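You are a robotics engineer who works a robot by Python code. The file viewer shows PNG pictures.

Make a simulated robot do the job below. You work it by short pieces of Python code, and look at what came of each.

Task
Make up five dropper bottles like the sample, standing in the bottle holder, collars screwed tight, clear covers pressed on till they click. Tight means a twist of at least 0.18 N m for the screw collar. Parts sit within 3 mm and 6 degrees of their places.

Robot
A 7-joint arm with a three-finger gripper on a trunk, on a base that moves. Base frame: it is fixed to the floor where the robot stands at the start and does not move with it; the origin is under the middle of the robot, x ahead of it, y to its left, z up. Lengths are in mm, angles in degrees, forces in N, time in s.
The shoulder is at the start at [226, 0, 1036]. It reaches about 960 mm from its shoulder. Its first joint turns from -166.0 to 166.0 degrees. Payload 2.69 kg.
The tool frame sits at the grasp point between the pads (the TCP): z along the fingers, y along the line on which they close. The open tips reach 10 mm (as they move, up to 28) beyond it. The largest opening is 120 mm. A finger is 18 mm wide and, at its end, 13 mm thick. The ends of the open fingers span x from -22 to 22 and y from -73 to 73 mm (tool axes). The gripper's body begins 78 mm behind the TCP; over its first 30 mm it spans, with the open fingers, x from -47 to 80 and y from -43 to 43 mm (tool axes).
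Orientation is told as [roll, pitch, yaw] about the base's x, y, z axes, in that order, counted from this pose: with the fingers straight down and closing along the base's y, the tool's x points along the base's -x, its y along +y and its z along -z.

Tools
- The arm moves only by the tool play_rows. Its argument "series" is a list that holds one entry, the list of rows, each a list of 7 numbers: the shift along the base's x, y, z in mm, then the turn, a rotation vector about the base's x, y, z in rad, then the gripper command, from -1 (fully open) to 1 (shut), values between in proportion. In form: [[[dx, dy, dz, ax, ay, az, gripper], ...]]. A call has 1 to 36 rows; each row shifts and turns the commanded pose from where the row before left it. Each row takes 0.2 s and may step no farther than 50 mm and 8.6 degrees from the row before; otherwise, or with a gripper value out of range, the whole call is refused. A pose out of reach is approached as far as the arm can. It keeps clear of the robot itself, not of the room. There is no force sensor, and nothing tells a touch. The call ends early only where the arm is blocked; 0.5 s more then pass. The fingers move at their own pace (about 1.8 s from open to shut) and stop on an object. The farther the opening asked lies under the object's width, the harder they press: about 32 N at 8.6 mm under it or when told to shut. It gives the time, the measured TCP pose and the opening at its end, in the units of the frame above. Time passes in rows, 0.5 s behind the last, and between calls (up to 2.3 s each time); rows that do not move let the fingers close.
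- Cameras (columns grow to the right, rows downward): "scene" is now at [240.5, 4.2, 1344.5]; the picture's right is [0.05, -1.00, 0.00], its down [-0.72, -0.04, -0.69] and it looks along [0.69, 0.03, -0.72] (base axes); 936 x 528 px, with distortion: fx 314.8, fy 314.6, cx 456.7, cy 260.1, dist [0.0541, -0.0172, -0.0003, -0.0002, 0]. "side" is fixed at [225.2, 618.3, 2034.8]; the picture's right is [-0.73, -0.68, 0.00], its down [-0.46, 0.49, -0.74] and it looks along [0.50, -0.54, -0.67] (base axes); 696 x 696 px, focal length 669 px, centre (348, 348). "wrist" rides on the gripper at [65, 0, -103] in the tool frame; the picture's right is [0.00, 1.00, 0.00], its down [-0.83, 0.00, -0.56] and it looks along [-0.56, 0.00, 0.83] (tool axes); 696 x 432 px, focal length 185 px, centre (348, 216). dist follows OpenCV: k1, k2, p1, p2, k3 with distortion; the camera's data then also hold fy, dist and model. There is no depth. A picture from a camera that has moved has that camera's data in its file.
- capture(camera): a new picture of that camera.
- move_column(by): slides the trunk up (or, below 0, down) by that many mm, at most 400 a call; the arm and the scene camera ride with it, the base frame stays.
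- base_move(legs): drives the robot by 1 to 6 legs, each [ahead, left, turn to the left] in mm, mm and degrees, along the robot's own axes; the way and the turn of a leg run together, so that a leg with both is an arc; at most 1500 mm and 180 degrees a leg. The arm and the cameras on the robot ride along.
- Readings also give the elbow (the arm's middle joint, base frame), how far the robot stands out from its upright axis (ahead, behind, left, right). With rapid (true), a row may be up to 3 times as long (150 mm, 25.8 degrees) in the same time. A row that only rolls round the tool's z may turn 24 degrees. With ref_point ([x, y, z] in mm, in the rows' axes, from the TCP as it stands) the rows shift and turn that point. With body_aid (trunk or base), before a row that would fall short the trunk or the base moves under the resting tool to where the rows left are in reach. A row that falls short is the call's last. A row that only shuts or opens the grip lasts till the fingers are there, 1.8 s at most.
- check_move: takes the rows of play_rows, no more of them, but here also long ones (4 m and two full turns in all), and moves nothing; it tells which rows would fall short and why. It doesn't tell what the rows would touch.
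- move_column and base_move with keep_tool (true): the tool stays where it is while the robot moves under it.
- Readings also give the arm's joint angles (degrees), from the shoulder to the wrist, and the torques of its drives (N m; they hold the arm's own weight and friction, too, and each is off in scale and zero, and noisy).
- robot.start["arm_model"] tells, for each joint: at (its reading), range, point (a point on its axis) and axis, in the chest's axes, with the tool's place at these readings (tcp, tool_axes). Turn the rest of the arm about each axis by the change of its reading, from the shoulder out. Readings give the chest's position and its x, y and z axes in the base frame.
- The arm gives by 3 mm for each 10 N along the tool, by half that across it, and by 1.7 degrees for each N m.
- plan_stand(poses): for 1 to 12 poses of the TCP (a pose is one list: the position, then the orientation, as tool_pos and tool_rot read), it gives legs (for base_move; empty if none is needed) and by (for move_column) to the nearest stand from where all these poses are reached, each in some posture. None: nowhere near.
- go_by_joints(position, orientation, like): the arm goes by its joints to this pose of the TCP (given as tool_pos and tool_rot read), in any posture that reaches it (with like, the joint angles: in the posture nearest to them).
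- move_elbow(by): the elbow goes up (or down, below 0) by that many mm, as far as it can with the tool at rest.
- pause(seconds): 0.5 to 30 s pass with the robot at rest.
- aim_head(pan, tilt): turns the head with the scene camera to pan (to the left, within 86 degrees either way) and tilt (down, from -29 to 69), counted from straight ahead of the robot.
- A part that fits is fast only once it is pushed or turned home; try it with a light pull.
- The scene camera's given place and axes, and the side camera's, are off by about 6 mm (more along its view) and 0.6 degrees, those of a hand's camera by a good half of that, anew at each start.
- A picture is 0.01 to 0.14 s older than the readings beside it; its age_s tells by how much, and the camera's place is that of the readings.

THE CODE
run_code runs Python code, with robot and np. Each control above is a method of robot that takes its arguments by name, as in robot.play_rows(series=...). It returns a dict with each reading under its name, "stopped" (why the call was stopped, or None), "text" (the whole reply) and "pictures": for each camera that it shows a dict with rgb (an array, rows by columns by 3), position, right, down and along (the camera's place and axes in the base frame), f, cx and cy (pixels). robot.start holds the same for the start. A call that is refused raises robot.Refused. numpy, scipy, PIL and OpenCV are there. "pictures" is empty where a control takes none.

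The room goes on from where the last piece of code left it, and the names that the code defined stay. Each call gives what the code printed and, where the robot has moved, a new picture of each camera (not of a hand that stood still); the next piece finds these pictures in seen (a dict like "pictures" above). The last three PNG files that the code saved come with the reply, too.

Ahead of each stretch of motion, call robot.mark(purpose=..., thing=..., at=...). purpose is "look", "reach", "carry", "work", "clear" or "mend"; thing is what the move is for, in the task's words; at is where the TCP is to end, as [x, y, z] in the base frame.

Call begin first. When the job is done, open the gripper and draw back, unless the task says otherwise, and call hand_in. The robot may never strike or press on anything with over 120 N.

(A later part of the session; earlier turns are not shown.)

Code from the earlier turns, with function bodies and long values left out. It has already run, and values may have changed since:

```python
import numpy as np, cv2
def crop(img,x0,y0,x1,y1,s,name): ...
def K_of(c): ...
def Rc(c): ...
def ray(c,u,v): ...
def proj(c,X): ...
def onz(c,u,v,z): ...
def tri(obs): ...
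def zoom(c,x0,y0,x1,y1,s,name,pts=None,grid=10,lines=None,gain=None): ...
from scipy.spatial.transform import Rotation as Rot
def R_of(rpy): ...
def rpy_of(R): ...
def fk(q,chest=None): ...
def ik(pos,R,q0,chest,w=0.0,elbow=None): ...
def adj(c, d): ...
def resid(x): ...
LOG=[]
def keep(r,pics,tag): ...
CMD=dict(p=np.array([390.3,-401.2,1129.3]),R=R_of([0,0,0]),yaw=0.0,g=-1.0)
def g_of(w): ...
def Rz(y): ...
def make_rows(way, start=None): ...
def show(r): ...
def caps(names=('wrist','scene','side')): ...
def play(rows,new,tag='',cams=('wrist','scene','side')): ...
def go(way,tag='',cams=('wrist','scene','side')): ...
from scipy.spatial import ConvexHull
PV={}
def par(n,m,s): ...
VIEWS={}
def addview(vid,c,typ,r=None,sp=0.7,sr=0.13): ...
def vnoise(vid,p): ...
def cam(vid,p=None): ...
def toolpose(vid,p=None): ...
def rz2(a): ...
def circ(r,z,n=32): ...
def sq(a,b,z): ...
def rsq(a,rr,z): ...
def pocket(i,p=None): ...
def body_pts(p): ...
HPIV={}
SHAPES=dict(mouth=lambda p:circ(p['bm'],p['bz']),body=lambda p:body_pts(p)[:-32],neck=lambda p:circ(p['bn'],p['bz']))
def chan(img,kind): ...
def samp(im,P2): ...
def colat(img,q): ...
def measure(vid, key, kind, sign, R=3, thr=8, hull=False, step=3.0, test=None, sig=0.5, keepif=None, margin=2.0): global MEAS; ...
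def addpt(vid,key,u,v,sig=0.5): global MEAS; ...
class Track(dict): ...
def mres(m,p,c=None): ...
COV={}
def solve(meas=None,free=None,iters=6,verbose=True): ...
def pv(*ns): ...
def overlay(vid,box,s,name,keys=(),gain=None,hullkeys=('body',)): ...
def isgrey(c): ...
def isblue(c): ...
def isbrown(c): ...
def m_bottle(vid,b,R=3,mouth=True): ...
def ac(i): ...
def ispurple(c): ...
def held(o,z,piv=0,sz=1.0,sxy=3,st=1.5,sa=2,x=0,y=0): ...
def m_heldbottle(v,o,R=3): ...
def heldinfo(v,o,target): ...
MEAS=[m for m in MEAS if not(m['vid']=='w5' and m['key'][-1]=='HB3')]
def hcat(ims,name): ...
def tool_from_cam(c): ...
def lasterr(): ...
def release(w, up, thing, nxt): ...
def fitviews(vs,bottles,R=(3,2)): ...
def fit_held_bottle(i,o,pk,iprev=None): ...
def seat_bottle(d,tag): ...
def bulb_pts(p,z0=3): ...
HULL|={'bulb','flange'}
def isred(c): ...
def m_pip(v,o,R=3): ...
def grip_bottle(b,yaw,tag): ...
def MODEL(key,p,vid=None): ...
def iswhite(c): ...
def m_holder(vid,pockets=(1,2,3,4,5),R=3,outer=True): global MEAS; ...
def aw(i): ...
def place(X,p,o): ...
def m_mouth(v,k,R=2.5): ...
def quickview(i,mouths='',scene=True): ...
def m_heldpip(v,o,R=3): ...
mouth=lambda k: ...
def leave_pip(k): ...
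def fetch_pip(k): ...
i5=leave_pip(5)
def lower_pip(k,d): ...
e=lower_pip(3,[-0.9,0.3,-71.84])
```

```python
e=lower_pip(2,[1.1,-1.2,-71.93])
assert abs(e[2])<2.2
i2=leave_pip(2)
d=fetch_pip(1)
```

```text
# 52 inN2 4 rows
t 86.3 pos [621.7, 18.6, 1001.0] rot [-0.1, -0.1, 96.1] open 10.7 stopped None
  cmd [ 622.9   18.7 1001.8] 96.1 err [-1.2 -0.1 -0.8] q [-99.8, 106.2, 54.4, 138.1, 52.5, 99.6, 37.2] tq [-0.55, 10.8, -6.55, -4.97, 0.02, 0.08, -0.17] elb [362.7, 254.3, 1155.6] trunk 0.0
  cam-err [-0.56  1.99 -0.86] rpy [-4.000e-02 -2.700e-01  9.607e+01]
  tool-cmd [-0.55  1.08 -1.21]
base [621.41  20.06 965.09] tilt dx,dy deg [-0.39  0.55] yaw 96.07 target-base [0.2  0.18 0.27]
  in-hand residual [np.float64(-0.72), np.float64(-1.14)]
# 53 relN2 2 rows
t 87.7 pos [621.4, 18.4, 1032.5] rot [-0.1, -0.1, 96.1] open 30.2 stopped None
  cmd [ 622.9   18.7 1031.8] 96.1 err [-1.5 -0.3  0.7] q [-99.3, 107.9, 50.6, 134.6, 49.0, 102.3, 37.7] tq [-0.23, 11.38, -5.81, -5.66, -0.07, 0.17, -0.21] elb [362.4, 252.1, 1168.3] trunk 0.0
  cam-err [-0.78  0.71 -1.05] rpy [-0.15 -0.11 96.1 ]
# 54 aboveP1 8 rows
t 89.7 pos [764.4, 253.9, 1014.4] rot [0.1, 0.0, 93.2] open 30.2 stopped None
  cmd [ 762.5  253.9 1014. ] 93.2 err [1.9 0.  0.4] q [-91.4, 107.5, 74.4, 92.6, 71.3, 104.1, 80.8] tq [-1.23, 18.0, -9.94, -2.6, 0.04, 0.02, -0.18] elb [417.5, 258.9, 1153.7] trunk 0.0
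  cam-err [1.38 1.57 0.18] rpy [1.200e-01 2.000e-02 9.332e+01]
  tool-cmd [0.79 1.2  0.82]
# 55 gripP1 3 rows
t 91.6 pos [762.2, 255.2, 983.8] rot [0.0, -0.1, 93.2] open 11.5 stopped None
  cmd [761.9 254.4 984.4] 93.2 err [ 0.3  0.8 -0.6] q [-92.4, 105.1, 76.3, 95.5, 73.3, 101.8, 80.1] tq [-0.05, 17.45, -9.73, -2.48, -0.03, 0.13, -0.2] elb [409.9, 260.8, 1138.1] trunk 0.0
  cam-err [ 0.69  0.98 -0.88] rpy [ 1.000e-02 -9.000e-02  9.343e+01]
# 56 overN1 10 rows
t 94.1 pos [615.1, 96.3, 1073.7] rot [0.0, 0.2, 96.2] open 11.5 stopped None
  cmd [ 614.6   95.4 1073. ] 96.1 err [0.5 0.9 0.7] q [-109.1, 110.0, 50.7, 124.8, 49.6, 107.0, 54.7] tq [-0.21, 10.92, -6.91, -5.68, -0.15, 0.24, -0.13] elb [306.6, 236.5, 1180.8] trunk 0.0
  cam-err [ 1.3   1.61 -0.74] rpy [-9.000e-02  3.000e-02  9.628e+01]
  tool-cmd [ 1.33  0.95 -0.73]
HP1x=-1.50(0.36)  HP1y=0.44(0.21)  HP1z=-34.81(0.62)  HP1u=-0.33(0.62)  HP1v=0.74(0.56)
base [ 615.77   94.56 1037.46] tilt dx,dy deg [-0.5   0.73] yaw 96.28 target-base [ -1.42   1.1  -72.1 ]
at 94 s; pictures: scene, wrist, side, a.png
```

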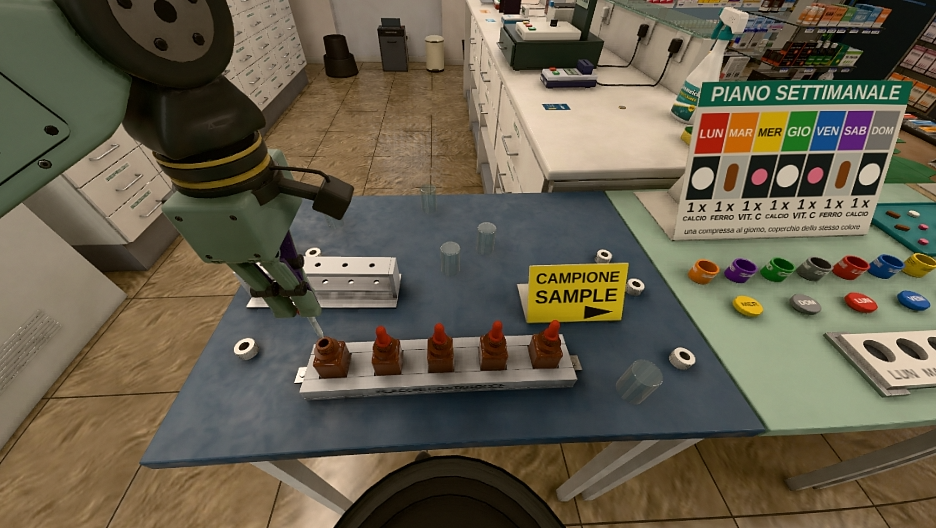

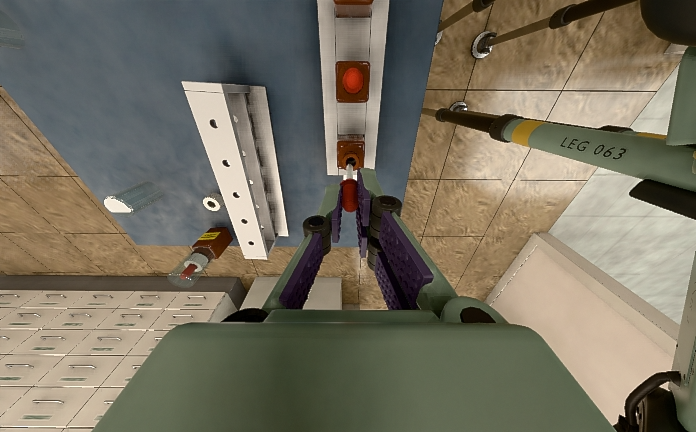

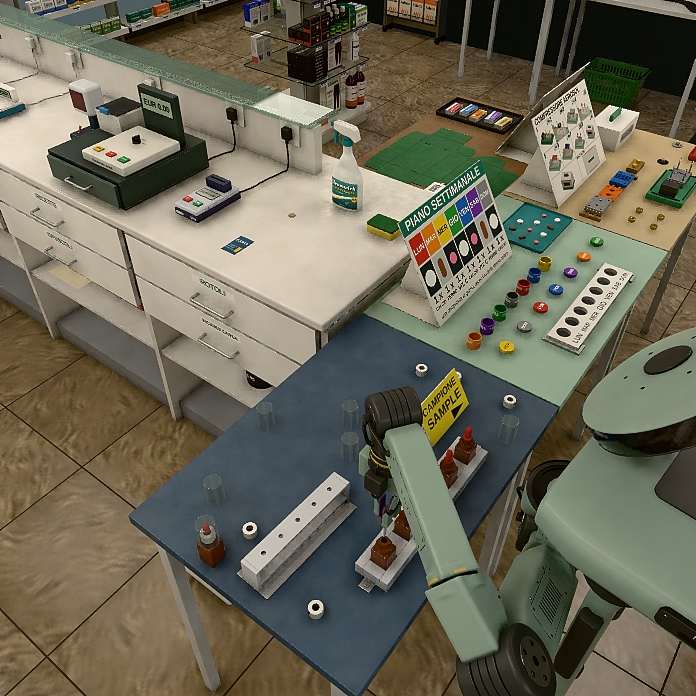

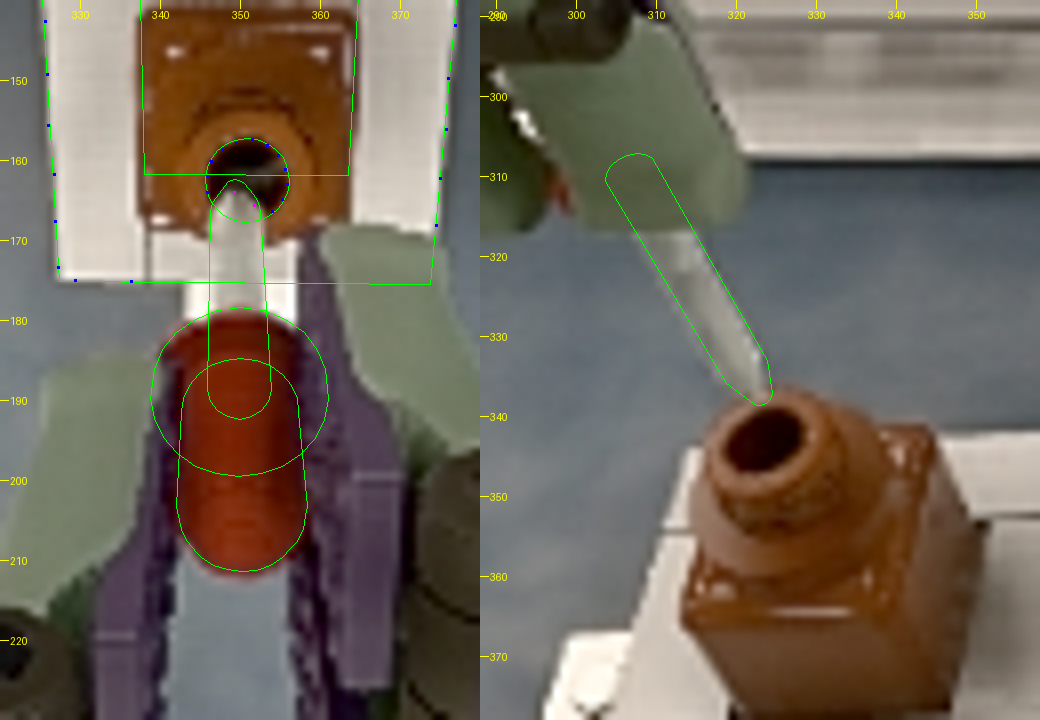

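```python
e=lower_pip(1,[-1.2,0.9,-72.1])
assert abs(e[2])<2.2
i1=leave_pip(1)
ims=[]
for i in(41,46,51,56,18,44,49,54):
    v=f'w{i}' if f'w{i}' in VIEWS else aw(i); q=proj(cam(v),[860.8,304.2,945])[0]; print(i,np.round(q))
for i in(56,18,51):
    v=f'w{i}'; q=proj(cam(v),[860.8,304.2,945])[0]; ims.append(zoom(cam(v),q[0]-45,q[1]-40,q[0]+45,q[1]+40,6,None,gain=0.75))
hcat(ims,'a.png')
hcat([zoom(cam('w28'),410,95,545,165,9,None,gain=0.9)],'b.png')
```

```text
# 57 inN1 4 rows
t 95.3 pos [613.0, 96.5, 1001.2] rot [0.0, 0.2, 96.2] open 11.5 stopped None
  cmd [ 613.4   96.3 1001.6] 96.1 err [-0.4  0.2 -0.4] q [-111.1, 105.1, 58.1, 133.5, 56.7, 100.8, 53.9] tq [-0.73, 11.62, -6.69, -4.76, -0.15, 0.22, -0.14] elb [293.2, 245.7, 1148.0] trunk 0.0
  cam-err [-0.33  0.89 -0.26] rpy [-1.500e-01  6.000e-02  9.623e+01]
  tool-cmd [-0.24  0.26 -1.06]
base [613.04  94.76 965.72] tilt dx,dy deg [-0.56  0.74] yaw 96.2 target-base [ 1.31  0.9  -0.36]
  in-hand residual [np.float64(-0.56), np.float64(-0.65)]
# 58 relN1 2 rows
t 96.6 pos [612.8, 97.6, 1032.4] rot [-0.1, 0.2, 96.2] open 29.6 stopped None
  cmd [ 613.4   96.3 1031.6] 96.1 err [-0.6  1.3  0.8] q [-110.6, 107.0, 54.4, 130.1, 53.2, 103.5, 54.3] tq [0.33, 12.19, -7.17, -5.27, -0.17, 0.19, -0.11] elb [297.1, 243.2, 1159.4] trunk 0.0
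  cam-err [-0.42 -0.55  0.52] rpy [-1.100e-01  7.000e-02  9.626e+01]
41 [240. 322.]
46 [229. 305.]
51 [216. 284.]
56 [200. 258.]
18 [152. 312.]
44 [275. 267.]
49 [267. 242.]
54 [259. 211.]
at 97 s; pictures: scene, wrist, side, a.png, b.png
```

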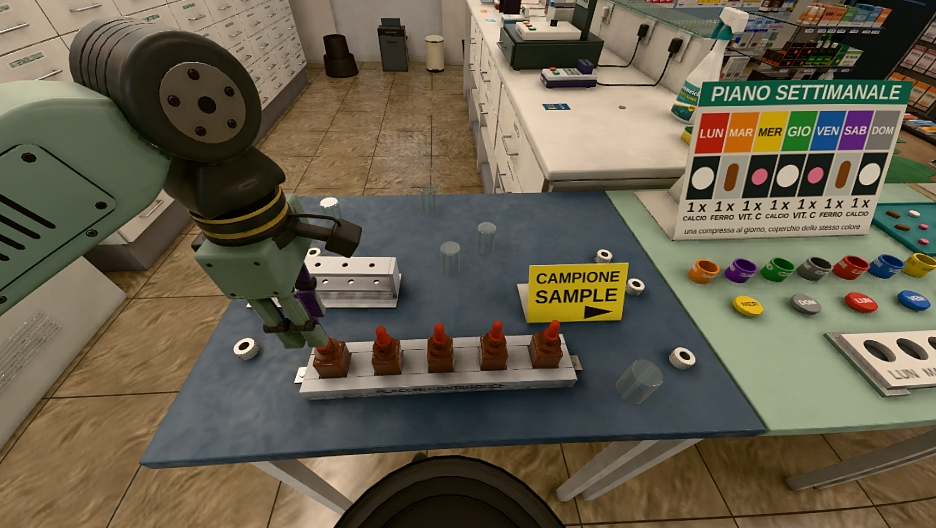

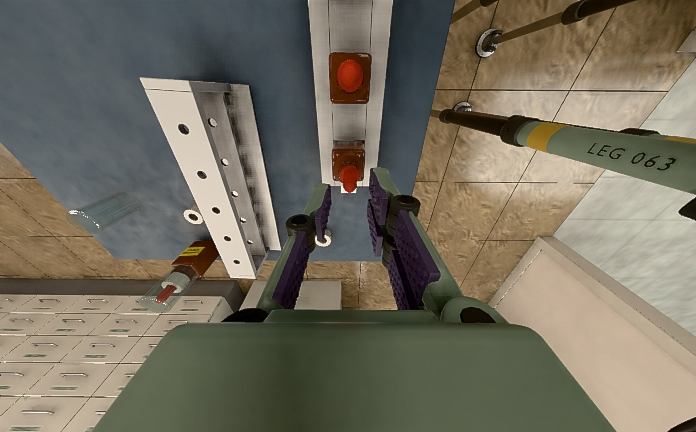

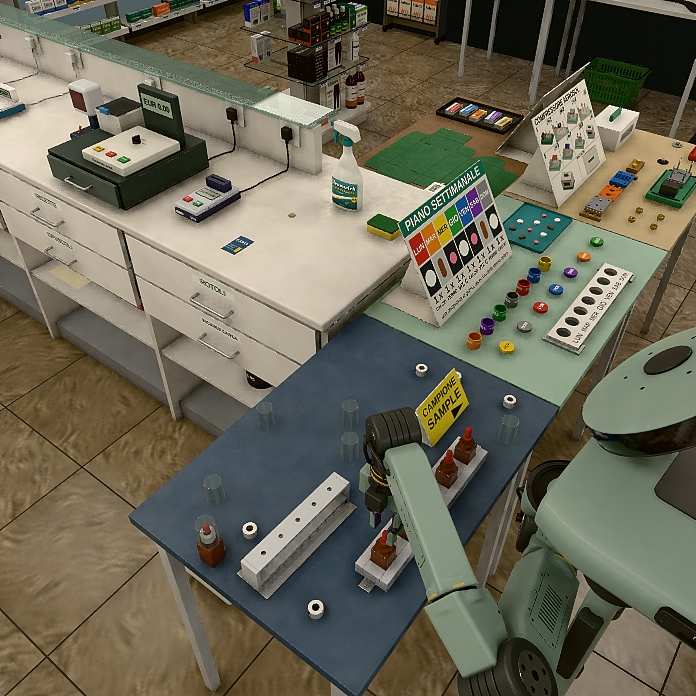

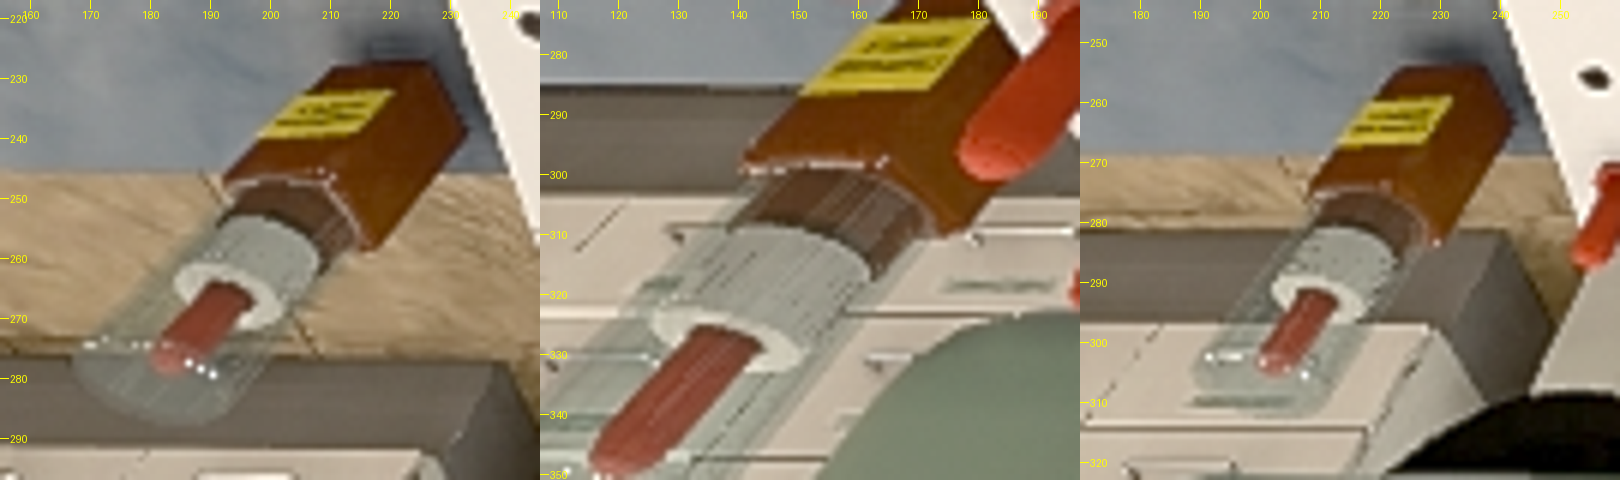

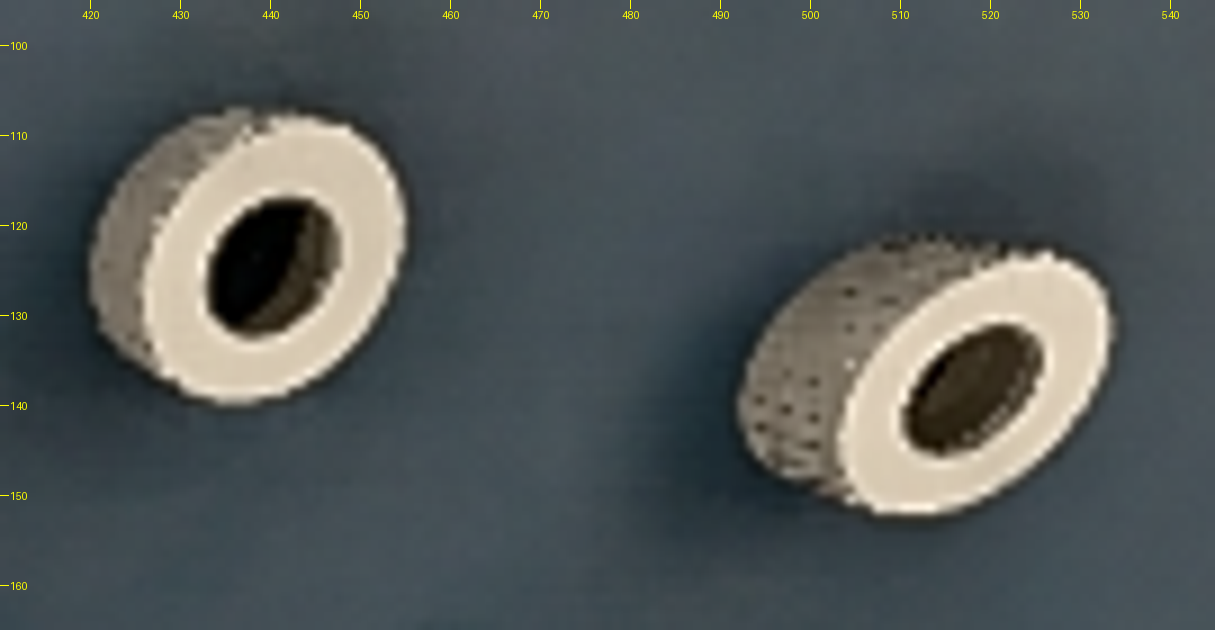

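```python
for n,m,s in (('kr',14,2),('kh',18,3),('ki',7,2)): par(n,m,s)
SHAPES['ktop']=lambda p:circ(p['kr'],p['kh']); SHAPES['khole']=lambda p:circ(p['ki'],p['kh']); SHAPES['kbody']=lambda p:np.vstack([circ(p['kr'],0),circ(p['kr'],p['kh'])]); HULL.add('kbody')
c28=cam('w28'); ks={'KC':onz(c28,440.5,124.5,898),'KD':onz(c28,518,138.3,898),'KE':onz(c28,599.5,191.5,898),'KA':onz(cam('s0'),315.7,607.2,898),'KB':onz(cam('s0'),249.8,528.2,898)}
for o,X in ks.items(): par(o+'x',X[0],10); par(o+'y',X[1],10); print(o,np.round(X,1))
def m_collar(v,o,R=3):
    n=measure(v,('khole',o),'lum',-1,R=R,thr=20,step=1.5,test=lambda ci,co:co.min()>130 and ci.max()<120)
    n+=measure(v,('kbody',o),'red',1,R=R,thr=10,hull=True,step=2,test=lambda ci,co:isblue(co) and ci[0]>ci[2])
    return n
for i in(43,48,53,58,38): v=aw(i); m_holder(v,R=2)
KV={'s0':'ABCE','c4':'ACDE','w28':'CDE','w1':'CDE','w12':'A','w18':'A','w16':'B','w56':'B','w51':'B','w46':'AB','w58':'B','w21':'A'}
for R_ in(3,2):
    for v,s_ in KV.items():
        for k in s_: m_collar(v,'K'+k,R_)
    solve(iters=3)
pv('kr','kh','ki')
for k in 'ABCDE': pv(f'K{k}x',f'K{k}y')
# sample
par('SBx',860.8,10);par('SBy',304.2,10);par('SBa',0,30)
cs=cam('s0'); X=np.array([onz(cs,u,v,880) for u,v in((200.5,558),(213.5,567.8),(226,554))]); dd=np.diff(X,axis=0); PV['SBa']=float(np.mean((np.degrees(np.arctan2(dd[:,1],dd[:,0]))+45)%90-45)); print(PV['SBa'])
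for R_ in(4,2):
    for v in('s0','w56','w51','w58','w16'): m_bottle(v,'SB',R_,mouth=False)
    solve([m for m in MEAS if m['key'][-1]=='SB'],free={'SBx','SBy','SBa'},iters=4)
pv('SBx','SBy','SBa')
par('SKx',PV['SBx'],0.3);par('SKy',PV['SBy'],0.3);par('SKz',68,5)
ims=[]
for v in('w56','w18','w58'):
    q=proj(cam(v),[860.8,304.2,955])[0]; ims.append(overlay(v,(q[0]-33,q[1]-35,q[0]+33,q[1]+35),8,None,gain=0.75,keys=[('ktop','SK'),('kbody','SK'),('body','SB')]))
hcat(ims,'a.png')
overlay('w28',(410,95,545,165),9,'b.png');
```

```text
KC [ 882.2 -357.8  898. ]
KD [ 808. -393.  898.]
KE [ 670.1 -415.2  898. ]
KA [640.9 245.5 898. ]
KB [846.1 220.5 898. ]
n 10616 median 0.124 >1px 150 step 0.737
n 10625 median 0.123 >1px 156 step 0.738
kr=13.69(0.06)  kh=16.70(0.16)  ki=6.66(0.05)
KAx=641.49(0.26)  KAy=245.26(0.39)
KBx=847.17(0.31)  KBy=220.47(0.42)
KCx=881.14(0.36)  KCy=-358.17(0.45)
KDx=805.89(0.36)  KDy=-393.81(0.44)
KEx=667.48(0.35)  KEy=-417.00(0.44)
7.778409143113869
n 50 median 0.208 >1px 1 step 0.041
n 54 median 0.172 >1px 0 step 0.021
SBx=858.93(0.26)  SBy=302.82(0.28)  SBa=9.79(1.63)
at 97 s; pictures: a.png, b.png
```

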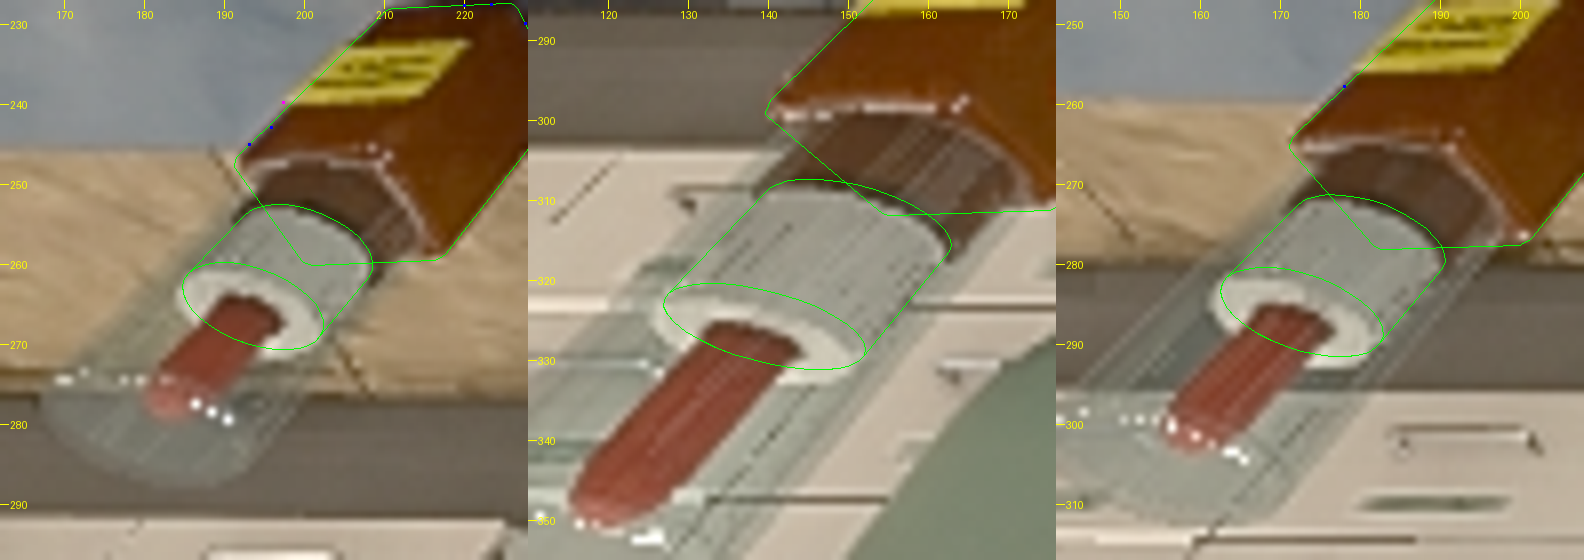

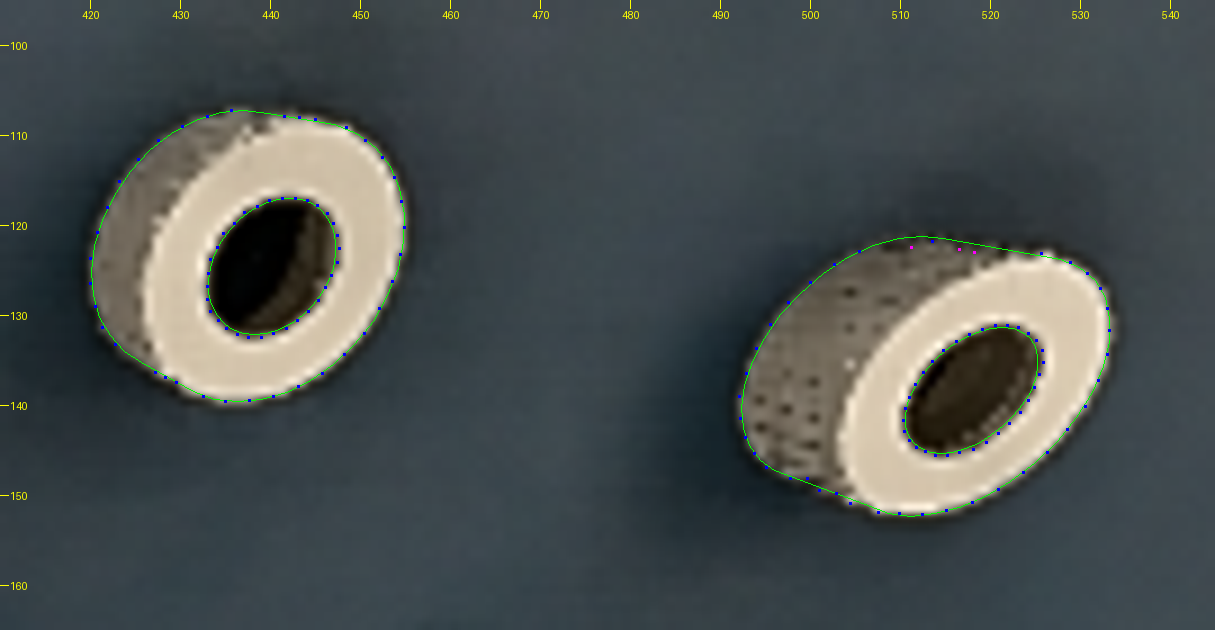

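```python
PV['SKz']=69.5
for R_ in(2,1.6):
    for v in('w56','w18','w58','w51','s0','c0'):
        measure(v,('kbody','SK'),'lum',1,R=R_,thr=8,hull=True,step=1.5,test=lambda ci,co:ci.min()>co.max()+10 or (ci[1]>co[1]+25))
    solve([m for m in MEAS if m['key'][-1]=='SK'],free={'SKx','SKy','SKz'},iters=4)
pv('SKx','SKy','SKz')
_place=place
def place(X,p,o):
    if o[0]=='Q': z=p['nz']+p['bz']
    else: z=p['fz'] if o[0]=='P' else p['nz'] if o[0]=='N' else 0
    if o+'u' in p: X=X@Rot.from_rotvec(np.radians([p[o+'u'],p[o+'v'],0])).as_matrix().T
    return X@rz2(p.get(o+'a',0)).T+np.array([p[o+'x'],p[o+'y'],p['zt']+z+p.get(o+'z',0)])
for k in range(1,6): par(f'Q{k}x',PV[f'N{k}x'],3); par(f'Q{k}y',PV[f'N{k}y'],3); par(f'Q{k}z',0,1)
def m_q(v,k,R=3):
    t=lambda ci,co:isred(ci) and ci[0]>co[0]-60
    o=f'Q{k}'
    return measure(v,('bulb',o),'rg',1,R=R,thr=8,hull=True,step=1.5,test=t,keepif=lambda X,q,n:X[2]>PV['zt']+PV['nz']+PV['bz']+14)
def m_nbody(v,k,R=2.5):
    return measure(v,('body',f'N{k}'),'rb',1,R=R,thr=10,hull=True,test=lambda ci,co:isbrown(ci) and (iswhite(co) or isblue(co)),sig=0.6,keepif=lambda X,q,n:X[2]>PV['zt']+40)
LOG[58]['pics'].update(scene=seen['scene'],side=seen['side']); ac(58); m_holder('c58',R=2)
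QV={'w38':'5','w41':'5','w43':'45','w46':'4','w48':'34','w51':'3','w53':'23','w56':'2','w58':'12','c58':'2345','c56':'2345'}
for R_ in(3,2):
    for v,s_ in QV.items():
        for k in s_: m_q(v,k,R_); m_nbody(v,k)
    solve(iters=3)
for k in range(1,6): pv(f'N{k}x',f'N{k}y',f'N{k}a',f'Q{k}z'); print('   pipette-neck',np.round([PV[f'Q{k}x']-PV[f'N{k}x'],PV[f'Q{k}y']-PV[f'N{k}y']],2))
hcat([overlay('w58',(320,40,380,200),6,None,gain=0.75,keys=[('neck','N1'),('neck','N2')]),overlay('w48',(320,40,380,200),6,None,gain=0.75,keys=[('neck','N3'),('neck','N4')]),overlay('w43',(320,40,380,200),6,None,gain=0.75,keys=[('neck','N5'),('neck','N4')])],'a.png')
```

```text
n 183 median 0.187 >1px 7 step 0.009
n 182 median 0.183 >1px 4 step 0.008
SKx=858.80(0.17)  SKy=302.75(0.17)  SKz=69.72(0.15)
n 11824 median 0.134 >1px 218 step 0.747
n 11858 median 0.135 >1px 225 step 0.743
N1x=614.50(0.18)  N1y=96.06(0.27)  N1a=5.13(1.13)  Q1z=0.20(0.98)
   pipette-neck [-0.82  0.03]
N2x=621.65(0.16)  N2y=20.63(0.25)  N2a=6.37(0.56)  Q2z=2.09(0.32)
   pipette-neck [-0.53 -1.69]
N3x=629.93(0.16)  N3y=-53.14(0.25)  N3a=6.25(0.55)  Q3z=2.28(0.35)
   pipette-neck [-0.53 -1.09]
N4x=637.98(0.18)  N4y=-127.77(0.27)  N4a=5.81(0.56)  Q4z=2.29(0.35)
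   pipette-neck [-0.31 -0.78]
N5x=644.97(0.20)  N5y=-202.51(0.29)  N5a=6.02(0.57)  Q5z=0.78(0.37)
   pipette-neck [ 0.09 -0.5 ]
at 97 s; pictures: a.png
```

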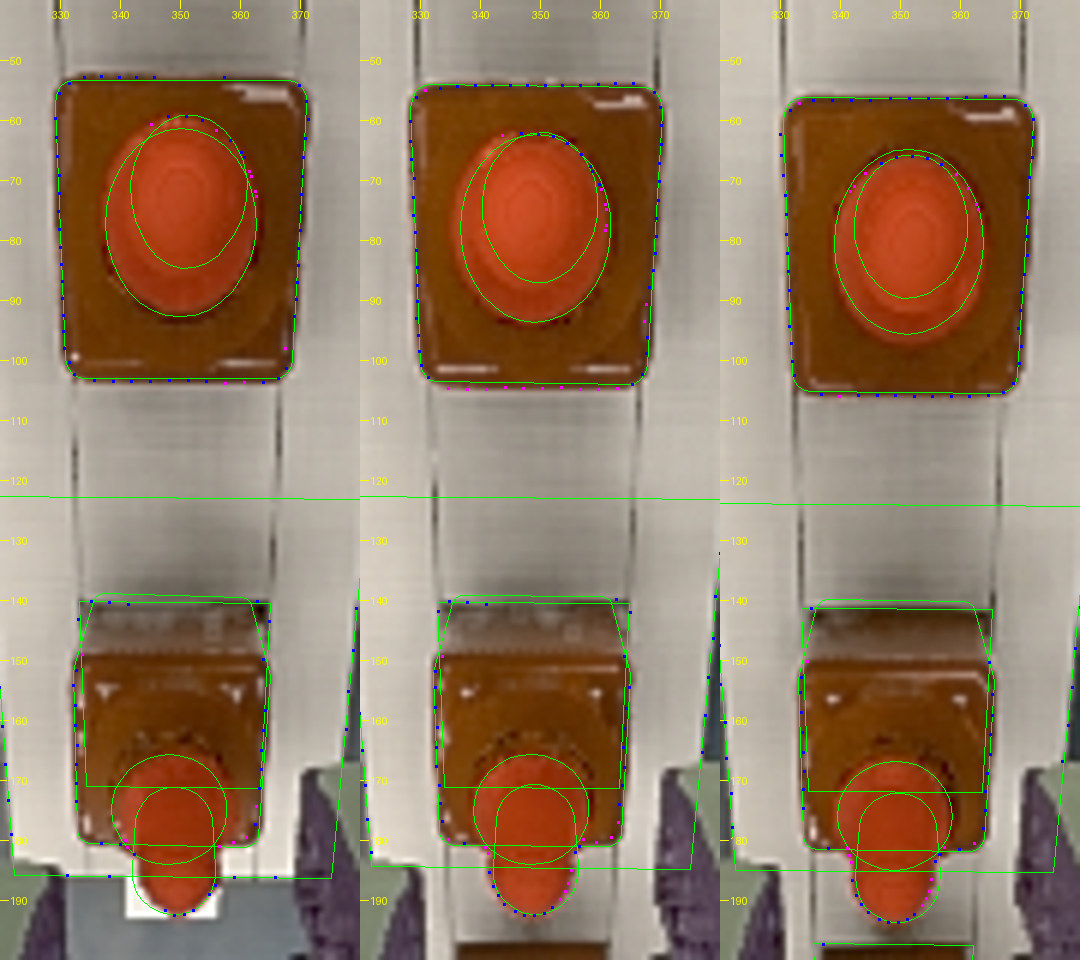

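```python
MEAS=[m for m in MEAS if not(m['key'][0]=='bulb' and m['key'][1][0]=='Q')]
solve(iters=3,verbose=False)
def smooth(pts,rad=30):
    pts=[np.array(q,float) for q in pts]; out=[pts[0]]
    for a,b,c in zip(pts,pts[1:],pts[2:]):
        r1=min(rad,np.linalg.norm(b-a)/2); r2=min(rad,np.linalg.norm(c-b)/2)
        A=b+(a-b)/np.linalg.norm(a-b)*r1; C=b+(c-b)/np.linalg.norm(c-b)*r2
        out+=[(1-t)**2*A+2*t*(1-t)*b+t*t*C for t in np.linspace(0,1,9)]
    out.append(pts[-1]); return np.array(out)
def path(pts,yaw,g=None,rad=30,start=None,vmax=44,hold0=0,gfrom=0):
    st=start or CMD; Q=smooth([st['p']]+list(pts),rad); s=np.r_[0,np.cumsum(np.linalg.norm(np.diff(Q,axis=0),axis=1))]
    dy=yaw-st['yaw']; ny=int(np.ceil(abs(dy)/8.4)); n=max(ny+hold0,int(np.ceil(s[-1]/vmax))+1,2)
    w=np.ones(n); w[0]=0.6; w[-1]=0.45
    t=np.cumsum(w)/w.sum()*s[-1]; way=[]
    for k in range(n):
        q=[np.interp(t[k],s,Q[:,j]) for j in range(3)]
        f=np.clip((k+1-hold0)/(n-hold0),0,1)
        way.append((q,st['yaw']+dy*f,g if k>=gfrom else None,1))
    return way
def checked(way,start=None):
    rows,new=make_rows(way,start); t=robot.check_move(series=[rows])['text']; print(len(rows),'rows:',t); return 'every row is in reach' in t
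BIAS=np.array([0.2,1.0,-0.5])
kx,ky=PV['KAx']-BIAS[0],PV['KAy']-BIAS[1]
way=path([[624,160,1030],[kx,ky,985],[kx,ky,938]],210,g_of(46))
robot.mark(purpose="reach",thing="screw collar",at=[kx,ky,911])
go(way,'aboveKA'); lasterr()
def fit_on_collar(o,extra=True):
    i=len(LOG)-1; v=aw(i)
    for R_ in(4,2):
        m_collar(v,o,R_)
        solve([m for m in MEAS if m['vid']==v],free={f'{v}_{j}' for j in range(6)},iters=3,verbose=False)
    e=toolpose(v)[0]-CMD['p']; print('  tool-cmd',np.round(e,2))
    overlay(v,(290,130,410,240),6,'a.png',gain=0.75); return e
e=fit_on_collar('KA')
```

```text
# 59 aboveKA 14 rows
t 99.9 pos [639.7, 245.3, 939.1] rot [0.0, 0.0, -149.7] open 45.5 stopped None
  cmd [641.3 244.3 938. ] 210.0 err [-1.6  1.   1.1] q [-114.7, 108.1, 78.9, 117.1, 69.0, 91.2, -34.5] tq [0.33, 14.85, -9.28, -3.33, 0.02, 0.06, -0.17] elb [279.9, 237.3, 1152.4] trunk 0.0
  cam-err [-1.61  0.27 -0.13] rpy [-1.7000e-01 -6.0000e-02 -1.4976e+02]
  tool-cmd [-0.73  1.37 -0.68]
at 100 s; pictures: scene, wrist, side, a.png
```

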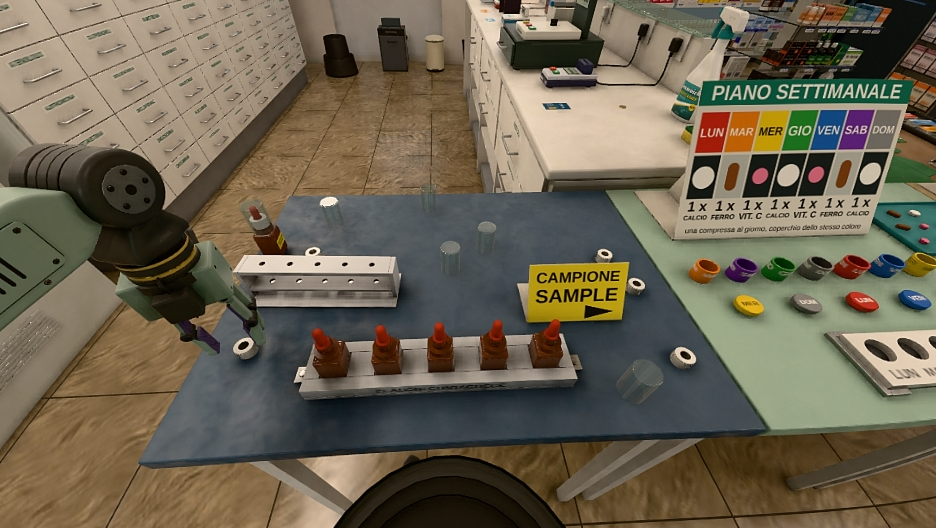

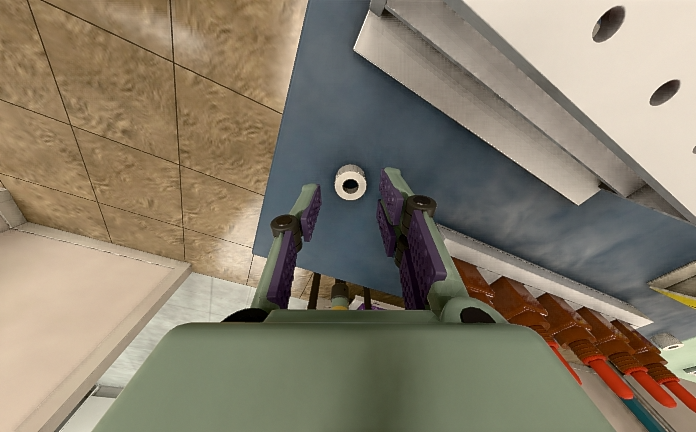

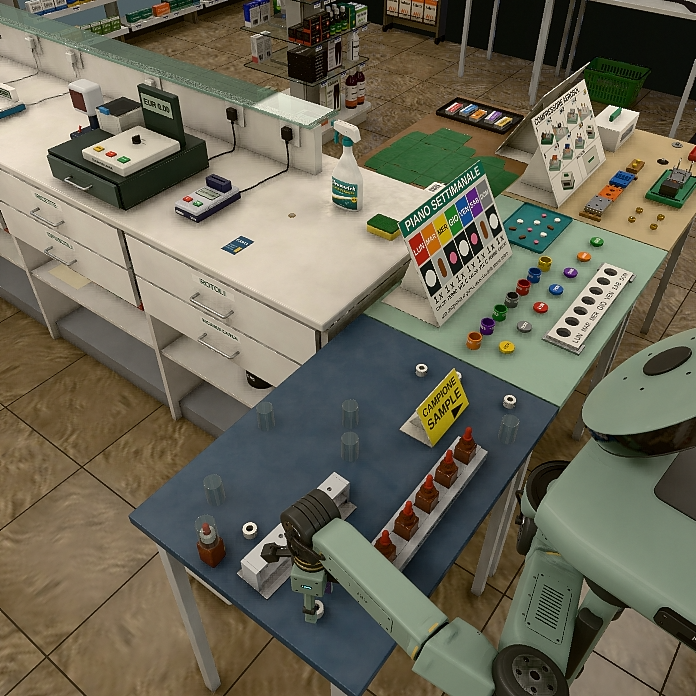

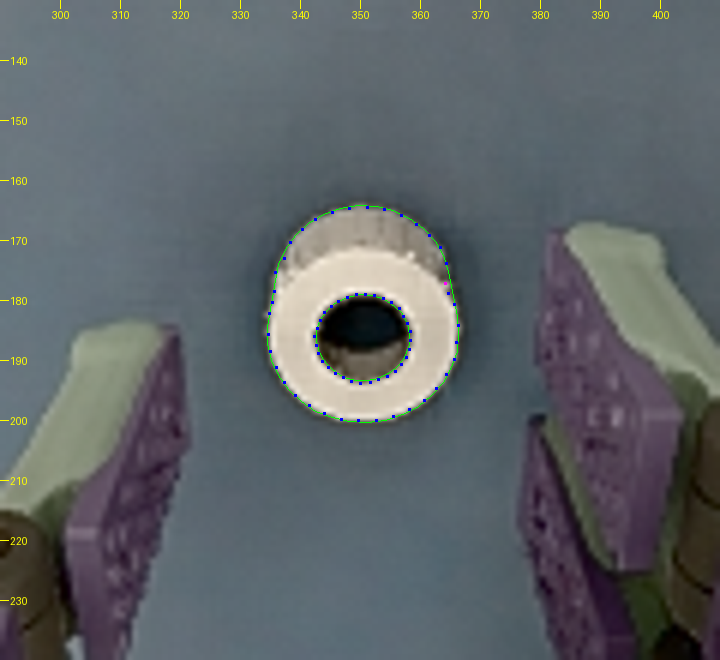

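```python
def grip_collar(o,e,w=21.5):
    kx,ky=PV[o+'x']-e[0],PV[o+'y']-e[1]; zg=910.7-np.clip(e[2],-1,1)*0.7
    go([([kx,ky,920],None,g_of(38),1),([kx,ky,zg],None,None,1),([kx,ky,zg],None,g_of(w),1)],'grip'+o,cams=('wrist',)); lasterr()
    assert 24<LOG[-1]['r']['opening']<30
    return kx,ky
def m_heldcollar(v,h,R=3):
    n=measure(v,('khole',h),'lum',-1,R=R,thr=15,step=1.5,test=lambda ci,co:co.min()>90 and ci.mean()<co.mean()*0.8)
    n+=measure(v,('kbody',h),'lum',1,R=R,thr=10,hull=True,step=2,test=lambda ci,co:ci.min()>70 and (isblue(co) or isbrown(co)),keepif=lambda X,q,n:abs(n[1])>0.5)
    return n
def over_collar(k,ig,h):
    i=len(LOG)-1; vg=aw(ig); v=aw(i); ac(i)
    for R_ in(3,2):
        m_holder(v,R=R_); m_holder(f'c{i}',R=R_)
        for j in range(max(1,k-1),min(5,k+1)+1): m_nbody(v,j,R_)
        solve([m for m in MEAS if m['vid'] in(v,f'c{i}')],free={f'{u}_{j}' for j in range(6) for u in(v,f'c{i}')},iters=3,verbose=False)
    held(h,-30.8,piv=8,sz=0.8,st=1.5,sxy=2)
    for R_ in(3,2):
        m_heldcollar(vg,h,R_); m_heldcollar(v,h,R_); solve([m for m in MEAS if m['key'][-1]==h],free={h+a for a in 'xyzuv'},iters=3,verbose=False)
    pv(*[h+a for a in 'xyzuv']); print('  tool-cmd',np.round(toolpose(v)[0]-CMD['p'],2)); pv(*[f'{v}_{j}' for j in range(6)])
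    A=heldinfo(v,h,mouth(k))
    c=cam(f'c{i}'); U=proj(c,MODEL(('kbody',h),PV,v)); q=proj(c,mouth(k))[0]; hv=ConvexHull(U).vertices; U2=proj(c,MODEL(('bulb',f'Q{k}'),PV,v)); hv2=ConvexHull(U2).vertices
    hcat([overlay(v,(305,125,395,235),7,None,gain=0.75,keys=[('neck',f'N{k}')]),zoom(c,q[0]-40,q[1]-65,q[0]+40,q[1]+45,7,None,lines=[U[np.r_[hv,hv[0]]],U2[np.r_[hv2,hv2[0]]]],gain=0.75)],'a.png')
    return mouth(k)-A[0]
for k in range(1,6): PV[f'Q{k}x']=PV[f'N{k}x'];PV[f'Q{k}y']=PV[f'N{k}y'];PV[f'Q{k}z']=0
kx,ky=grip_collar('KA',e); ig=len(LOG)-1
px,py=PV['N1x']-0.3,PV['N1y']-1.0
robot.mark(purpose="carry",thing="screw collar",at=[px,py,986])
way=path([[kx,ky,975],[px+8,py+60,1042],[px,py,1040],[px,py,1032]],308,None,rad=30,hold0=1)
go(way,'overK1'); lasterr()
d=over_collar(1,ig,'HK1')
```

```text
# 60 gripKA 3 rows
t 101.6 pos [641.5, 244.3, 911.5] rot [0.0, 0.0, -149.7] open 25.8 stopped None
  cmd [642.2 243.9 911.2] 210.0 err [-0.7  0.4  0.3] q [-114.4, 106.5, 82.0, 118.6, 71.9, 89.0, -35.4] tq [-0.48, 14.46, -9.15, -3.03, -0.06, 0.16, -0.12] elb [279.3, 243.3, 1144.3] trunk 0.0
  cam-err [-0.16  0.12 -0.61] rpy [-1.0000e-01 -5.0000e-02 -1.4975e+02]
# 61 overK1 13 rows
t 104.7 pos [613.2, 95.0, 1034.6] rot [0.1, -0.1, -51.8] open 25.8 stopped None
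  cmd [ 614.1   95.1 1032. ] 308.0 err [-0.9 -0.1  2.6] q [-112.1, 110.1, 55.3, 129.7, 51.8, 101.0, -156.0] tq [-0.55, 11.11, -6.48, -5.31, 0.08, 0.07, -0.11] elb [293.1, 232.6, 1179.8] trunk 0.0
  cam-err [ 1.05 -0.83  0.79] rpy [ -0.11  -0.17 -51.71]
HK1x=-0.39(0.27)  HK1y=0.41(0.14)  HK1z=-31.94(0.47)  HK1u=0.13(0.97)  HK1v=-0.23(0.74)
  tool-cmd [0.41 0.14 0.4 ]
w61_0=-0.65(0.19)  w61_1=0.96(0.25)  w61_2=-0.39(0.47)  w61_3=0.02(0.06)  w61_4=0.01(0.07)  w61_5=-0.04(0.05)
base [ 614.67   95.73 1000.46] tilt dx,dy deg [-0.24  0.28] yaw -51.74 target-base [ -0.22   0.41 -36.91]
at 105 s; pictures: scene, wrist, side, a.png
```

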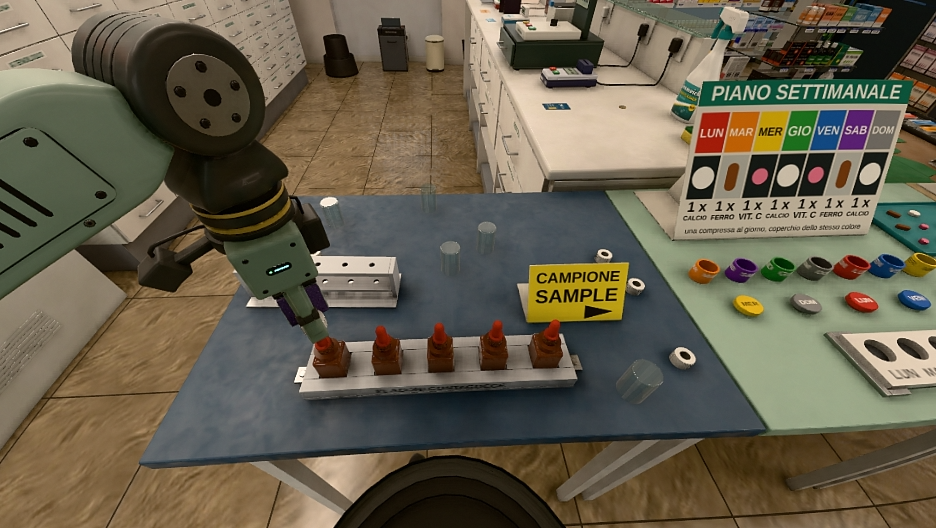

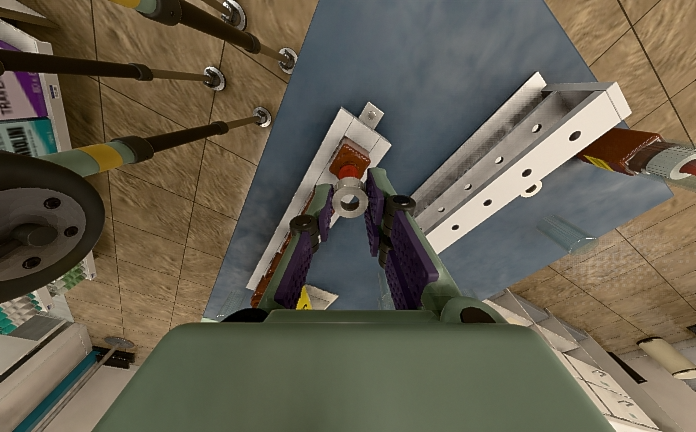

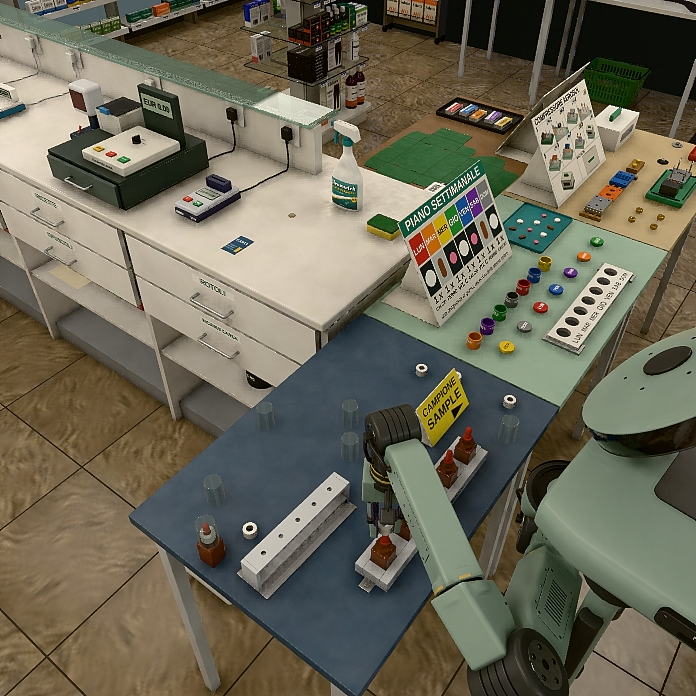

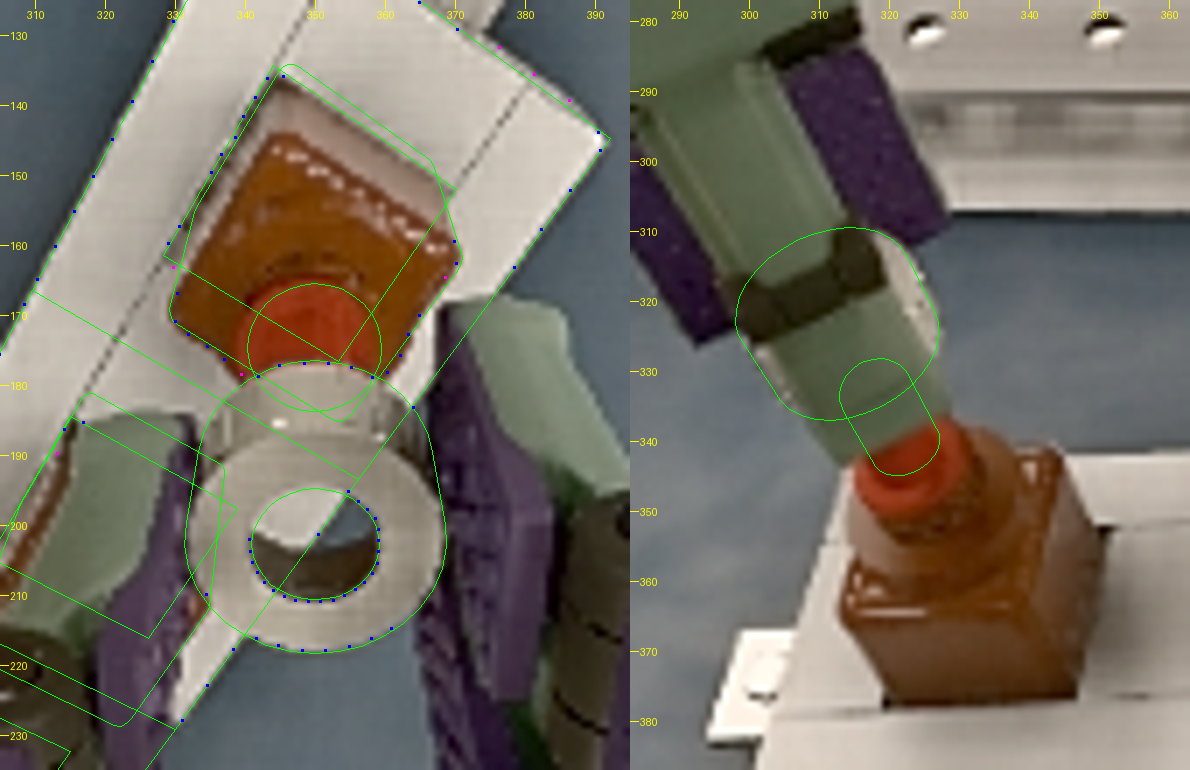

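```python
pv('zt','nz','bz','bh','hz','pd','fz','kh','kr','tip32','ba'); pv(*[f'W{i}' for i in range(6)])
solve(iters=4)
pv('zt','nz','bz','bh','hz','pd','fz','kh','kr','tip32','ba'); pv(*[f'W{i}' for i in range(6)]); pv(*['HK1'+a for a in 'xyzuv'])
E=np.array([toolpose(v)[0]-LOG[int(v[1:])]['cmd'][0] for v in VIEWS if v[0]=='w' and int(v[1:])>3]); print(E.mean(0),E.std(0))
N_=np.array([[PV[f'{v}_{j}'] for j in range(6)] for v in VIEWS if v[0]=='w']); print(N_.mean(0),N_.std(0))
heldinfo('w61','HK1',mouth(1));
```

```text
zt=877.32(0.47)  nz=4.73(0.18)  bz=81.50(0.12)  bh=57.76(0.28)  hz=25.80(0.17)  pd=21.51(1.06)  fz=70.15(0.16)  kh=16.93(0.14)  kr=13.66(0.06)  tip32=28.87(0.78)  ba=17.13(0.03)
W0=-0.99(0.14)  W1=-2.48(0.31)  W2=-1.55(0.42)  W3=0.13(0.02)  W4=0.19(0.03)  W5=0.10(0.03)
n 11849 median 0.125 >1px 188 step 0.12
zt=877.72(0.43)  nz=4.74(0.18)  bz=81.51(0.12)  bh=57.70(0.27)  hz=25.81(0.17)  pd=21.64(1.06)  fz=70.15(0.16)  kh=16.99(0.14)  kr=13.59(0.05)  tip32=29.08(0.73)  ba=17.13(0.03)
W0=-1.00(0.13)  W1=-2.52(0.27)  W2=-2.05(0.38)  W3=0.13(0.02)  W4=0.19(0.03)  W5=0.11(0.03)
HK1x=-0.65(0.35)  HK1y=0.36(0.17)  HK1z=-31.71(0.56)  HK1u=0.07(0.95)  HK1v=0.05(0.74)
[ 0.10056547  1.10686794 -0.4047822 ] [0.68477177 0.84217971 0.84456439]
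[ 0.01000329  0.01362668  0.00343523  0.00039574  0.00101332 -0.00023333] [0.41744147 0.49817087 0.41183076 0.01799492 0.02314113 0.02740344]
base [ 614.64   95.47 1000.78] tilt dx,dy deg [-0.03  0.11] yaw -51.73 target-base [ -0.19   0.34 -36.81]
at 105 s; pictures: none, as the robot has not moved
```

```python
def collar_state(k,h,show_=True,name='a.png'):
    i=len(LOG)-1; v=aw(i)
    for R_ in(3,2):
        m_holder(v,R=R_)
        solve([m for m in MEAS if m['vid']==v],free={f'{v}_{j}' for j in range(6)},iters=3,verbose=False)
    h2=h+'_%d'%i
    for a in 'xyzuva': par(h2+a,PV[h+a],{'z':0.7,'x':1,'y':1}.get(a,1.0))
    HPIV[h2]=8
    for R_ in(2.5,2):
        measure(v,('kbody',h2),'blue',1,R=R_,thr=8,hull=True,step=1.5,test=lambda ci,co:ci.min()>70 and (isblue(co) or isbrown(co)),keepif=lambda X,q,n:abs(n[1])>0.5)
        solve([m for m in MEAS if m['key'][-1]==h2],free={h2+a for a in 'xyz'},iters=3,verbose=False)
    print('  tool-cmd',np.round(toolpose(v)[0]-CMD['p'],2),'sd z',round(COV[f'{v}_2'],2),'in-hand shift',[round(PV[h2+a]-PV[h+a],2) for a in 'xyz'])
    A=MODEL(('axis',h),PV,v); print('  collar above final',round(A[0][2]-(mouth(k)[2]-11.6),2),'xy off',np.round(A[0][:2]-mouth(k)[:2],2))
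    if show_: overlay(v,(300,130,400,240),7,name,gain=0.75)
    return A[0][2]-(mouth(k)[2]-11.6)
x,y,z=CMD['p']+[-0.2,0.4,0]
go([([x,y,z-14],None,None,1),([x,y,z-30],None,None,1),([x,y,z-40],None,None,1)],'onK1a',cams=('wrist',)); lasterr()
a=collar_state(1,'HK1')
if a<10:
    go([([x,y,z-46],None,None,1)],'onK1b'); lasterr()
    a=collar_state(1,'HK1',name='b.png')
```

```text
# 62 onK1a 3 rows
t 105.7 pos [613.2, 95.9, 994.4] rot [0.0, -0.1, -51.9] open 25.8 stopped None
  cmd [613.9  95.5 992. ] 308.0 err [-0.7  0.4  2.4] q [-112.8, 107.9, 59.8, 134.0, 56.0, 97.5, -156.4] tq [-1.01, 11.15, -5.62, -4.03, 0.2, 0.19, -0.11] elb [287.3, 239.5, 1166.2] trunk 0.0
  cam-err [ 0.57 -1.87  3.28] rpy [-3.000e-02 -1.600e-01 -5.192e+01]
  tool-cmd [-0.07 -0.06  2.26] sd z 0.4 in-hand shift [np.float64(0.07), np.float64(-0.17), np.float64(0.04)]
  collar above final 10.18 xy off [-0.66  0.36]
at 106 s; pictures: scene, wrist, side, a.png
```

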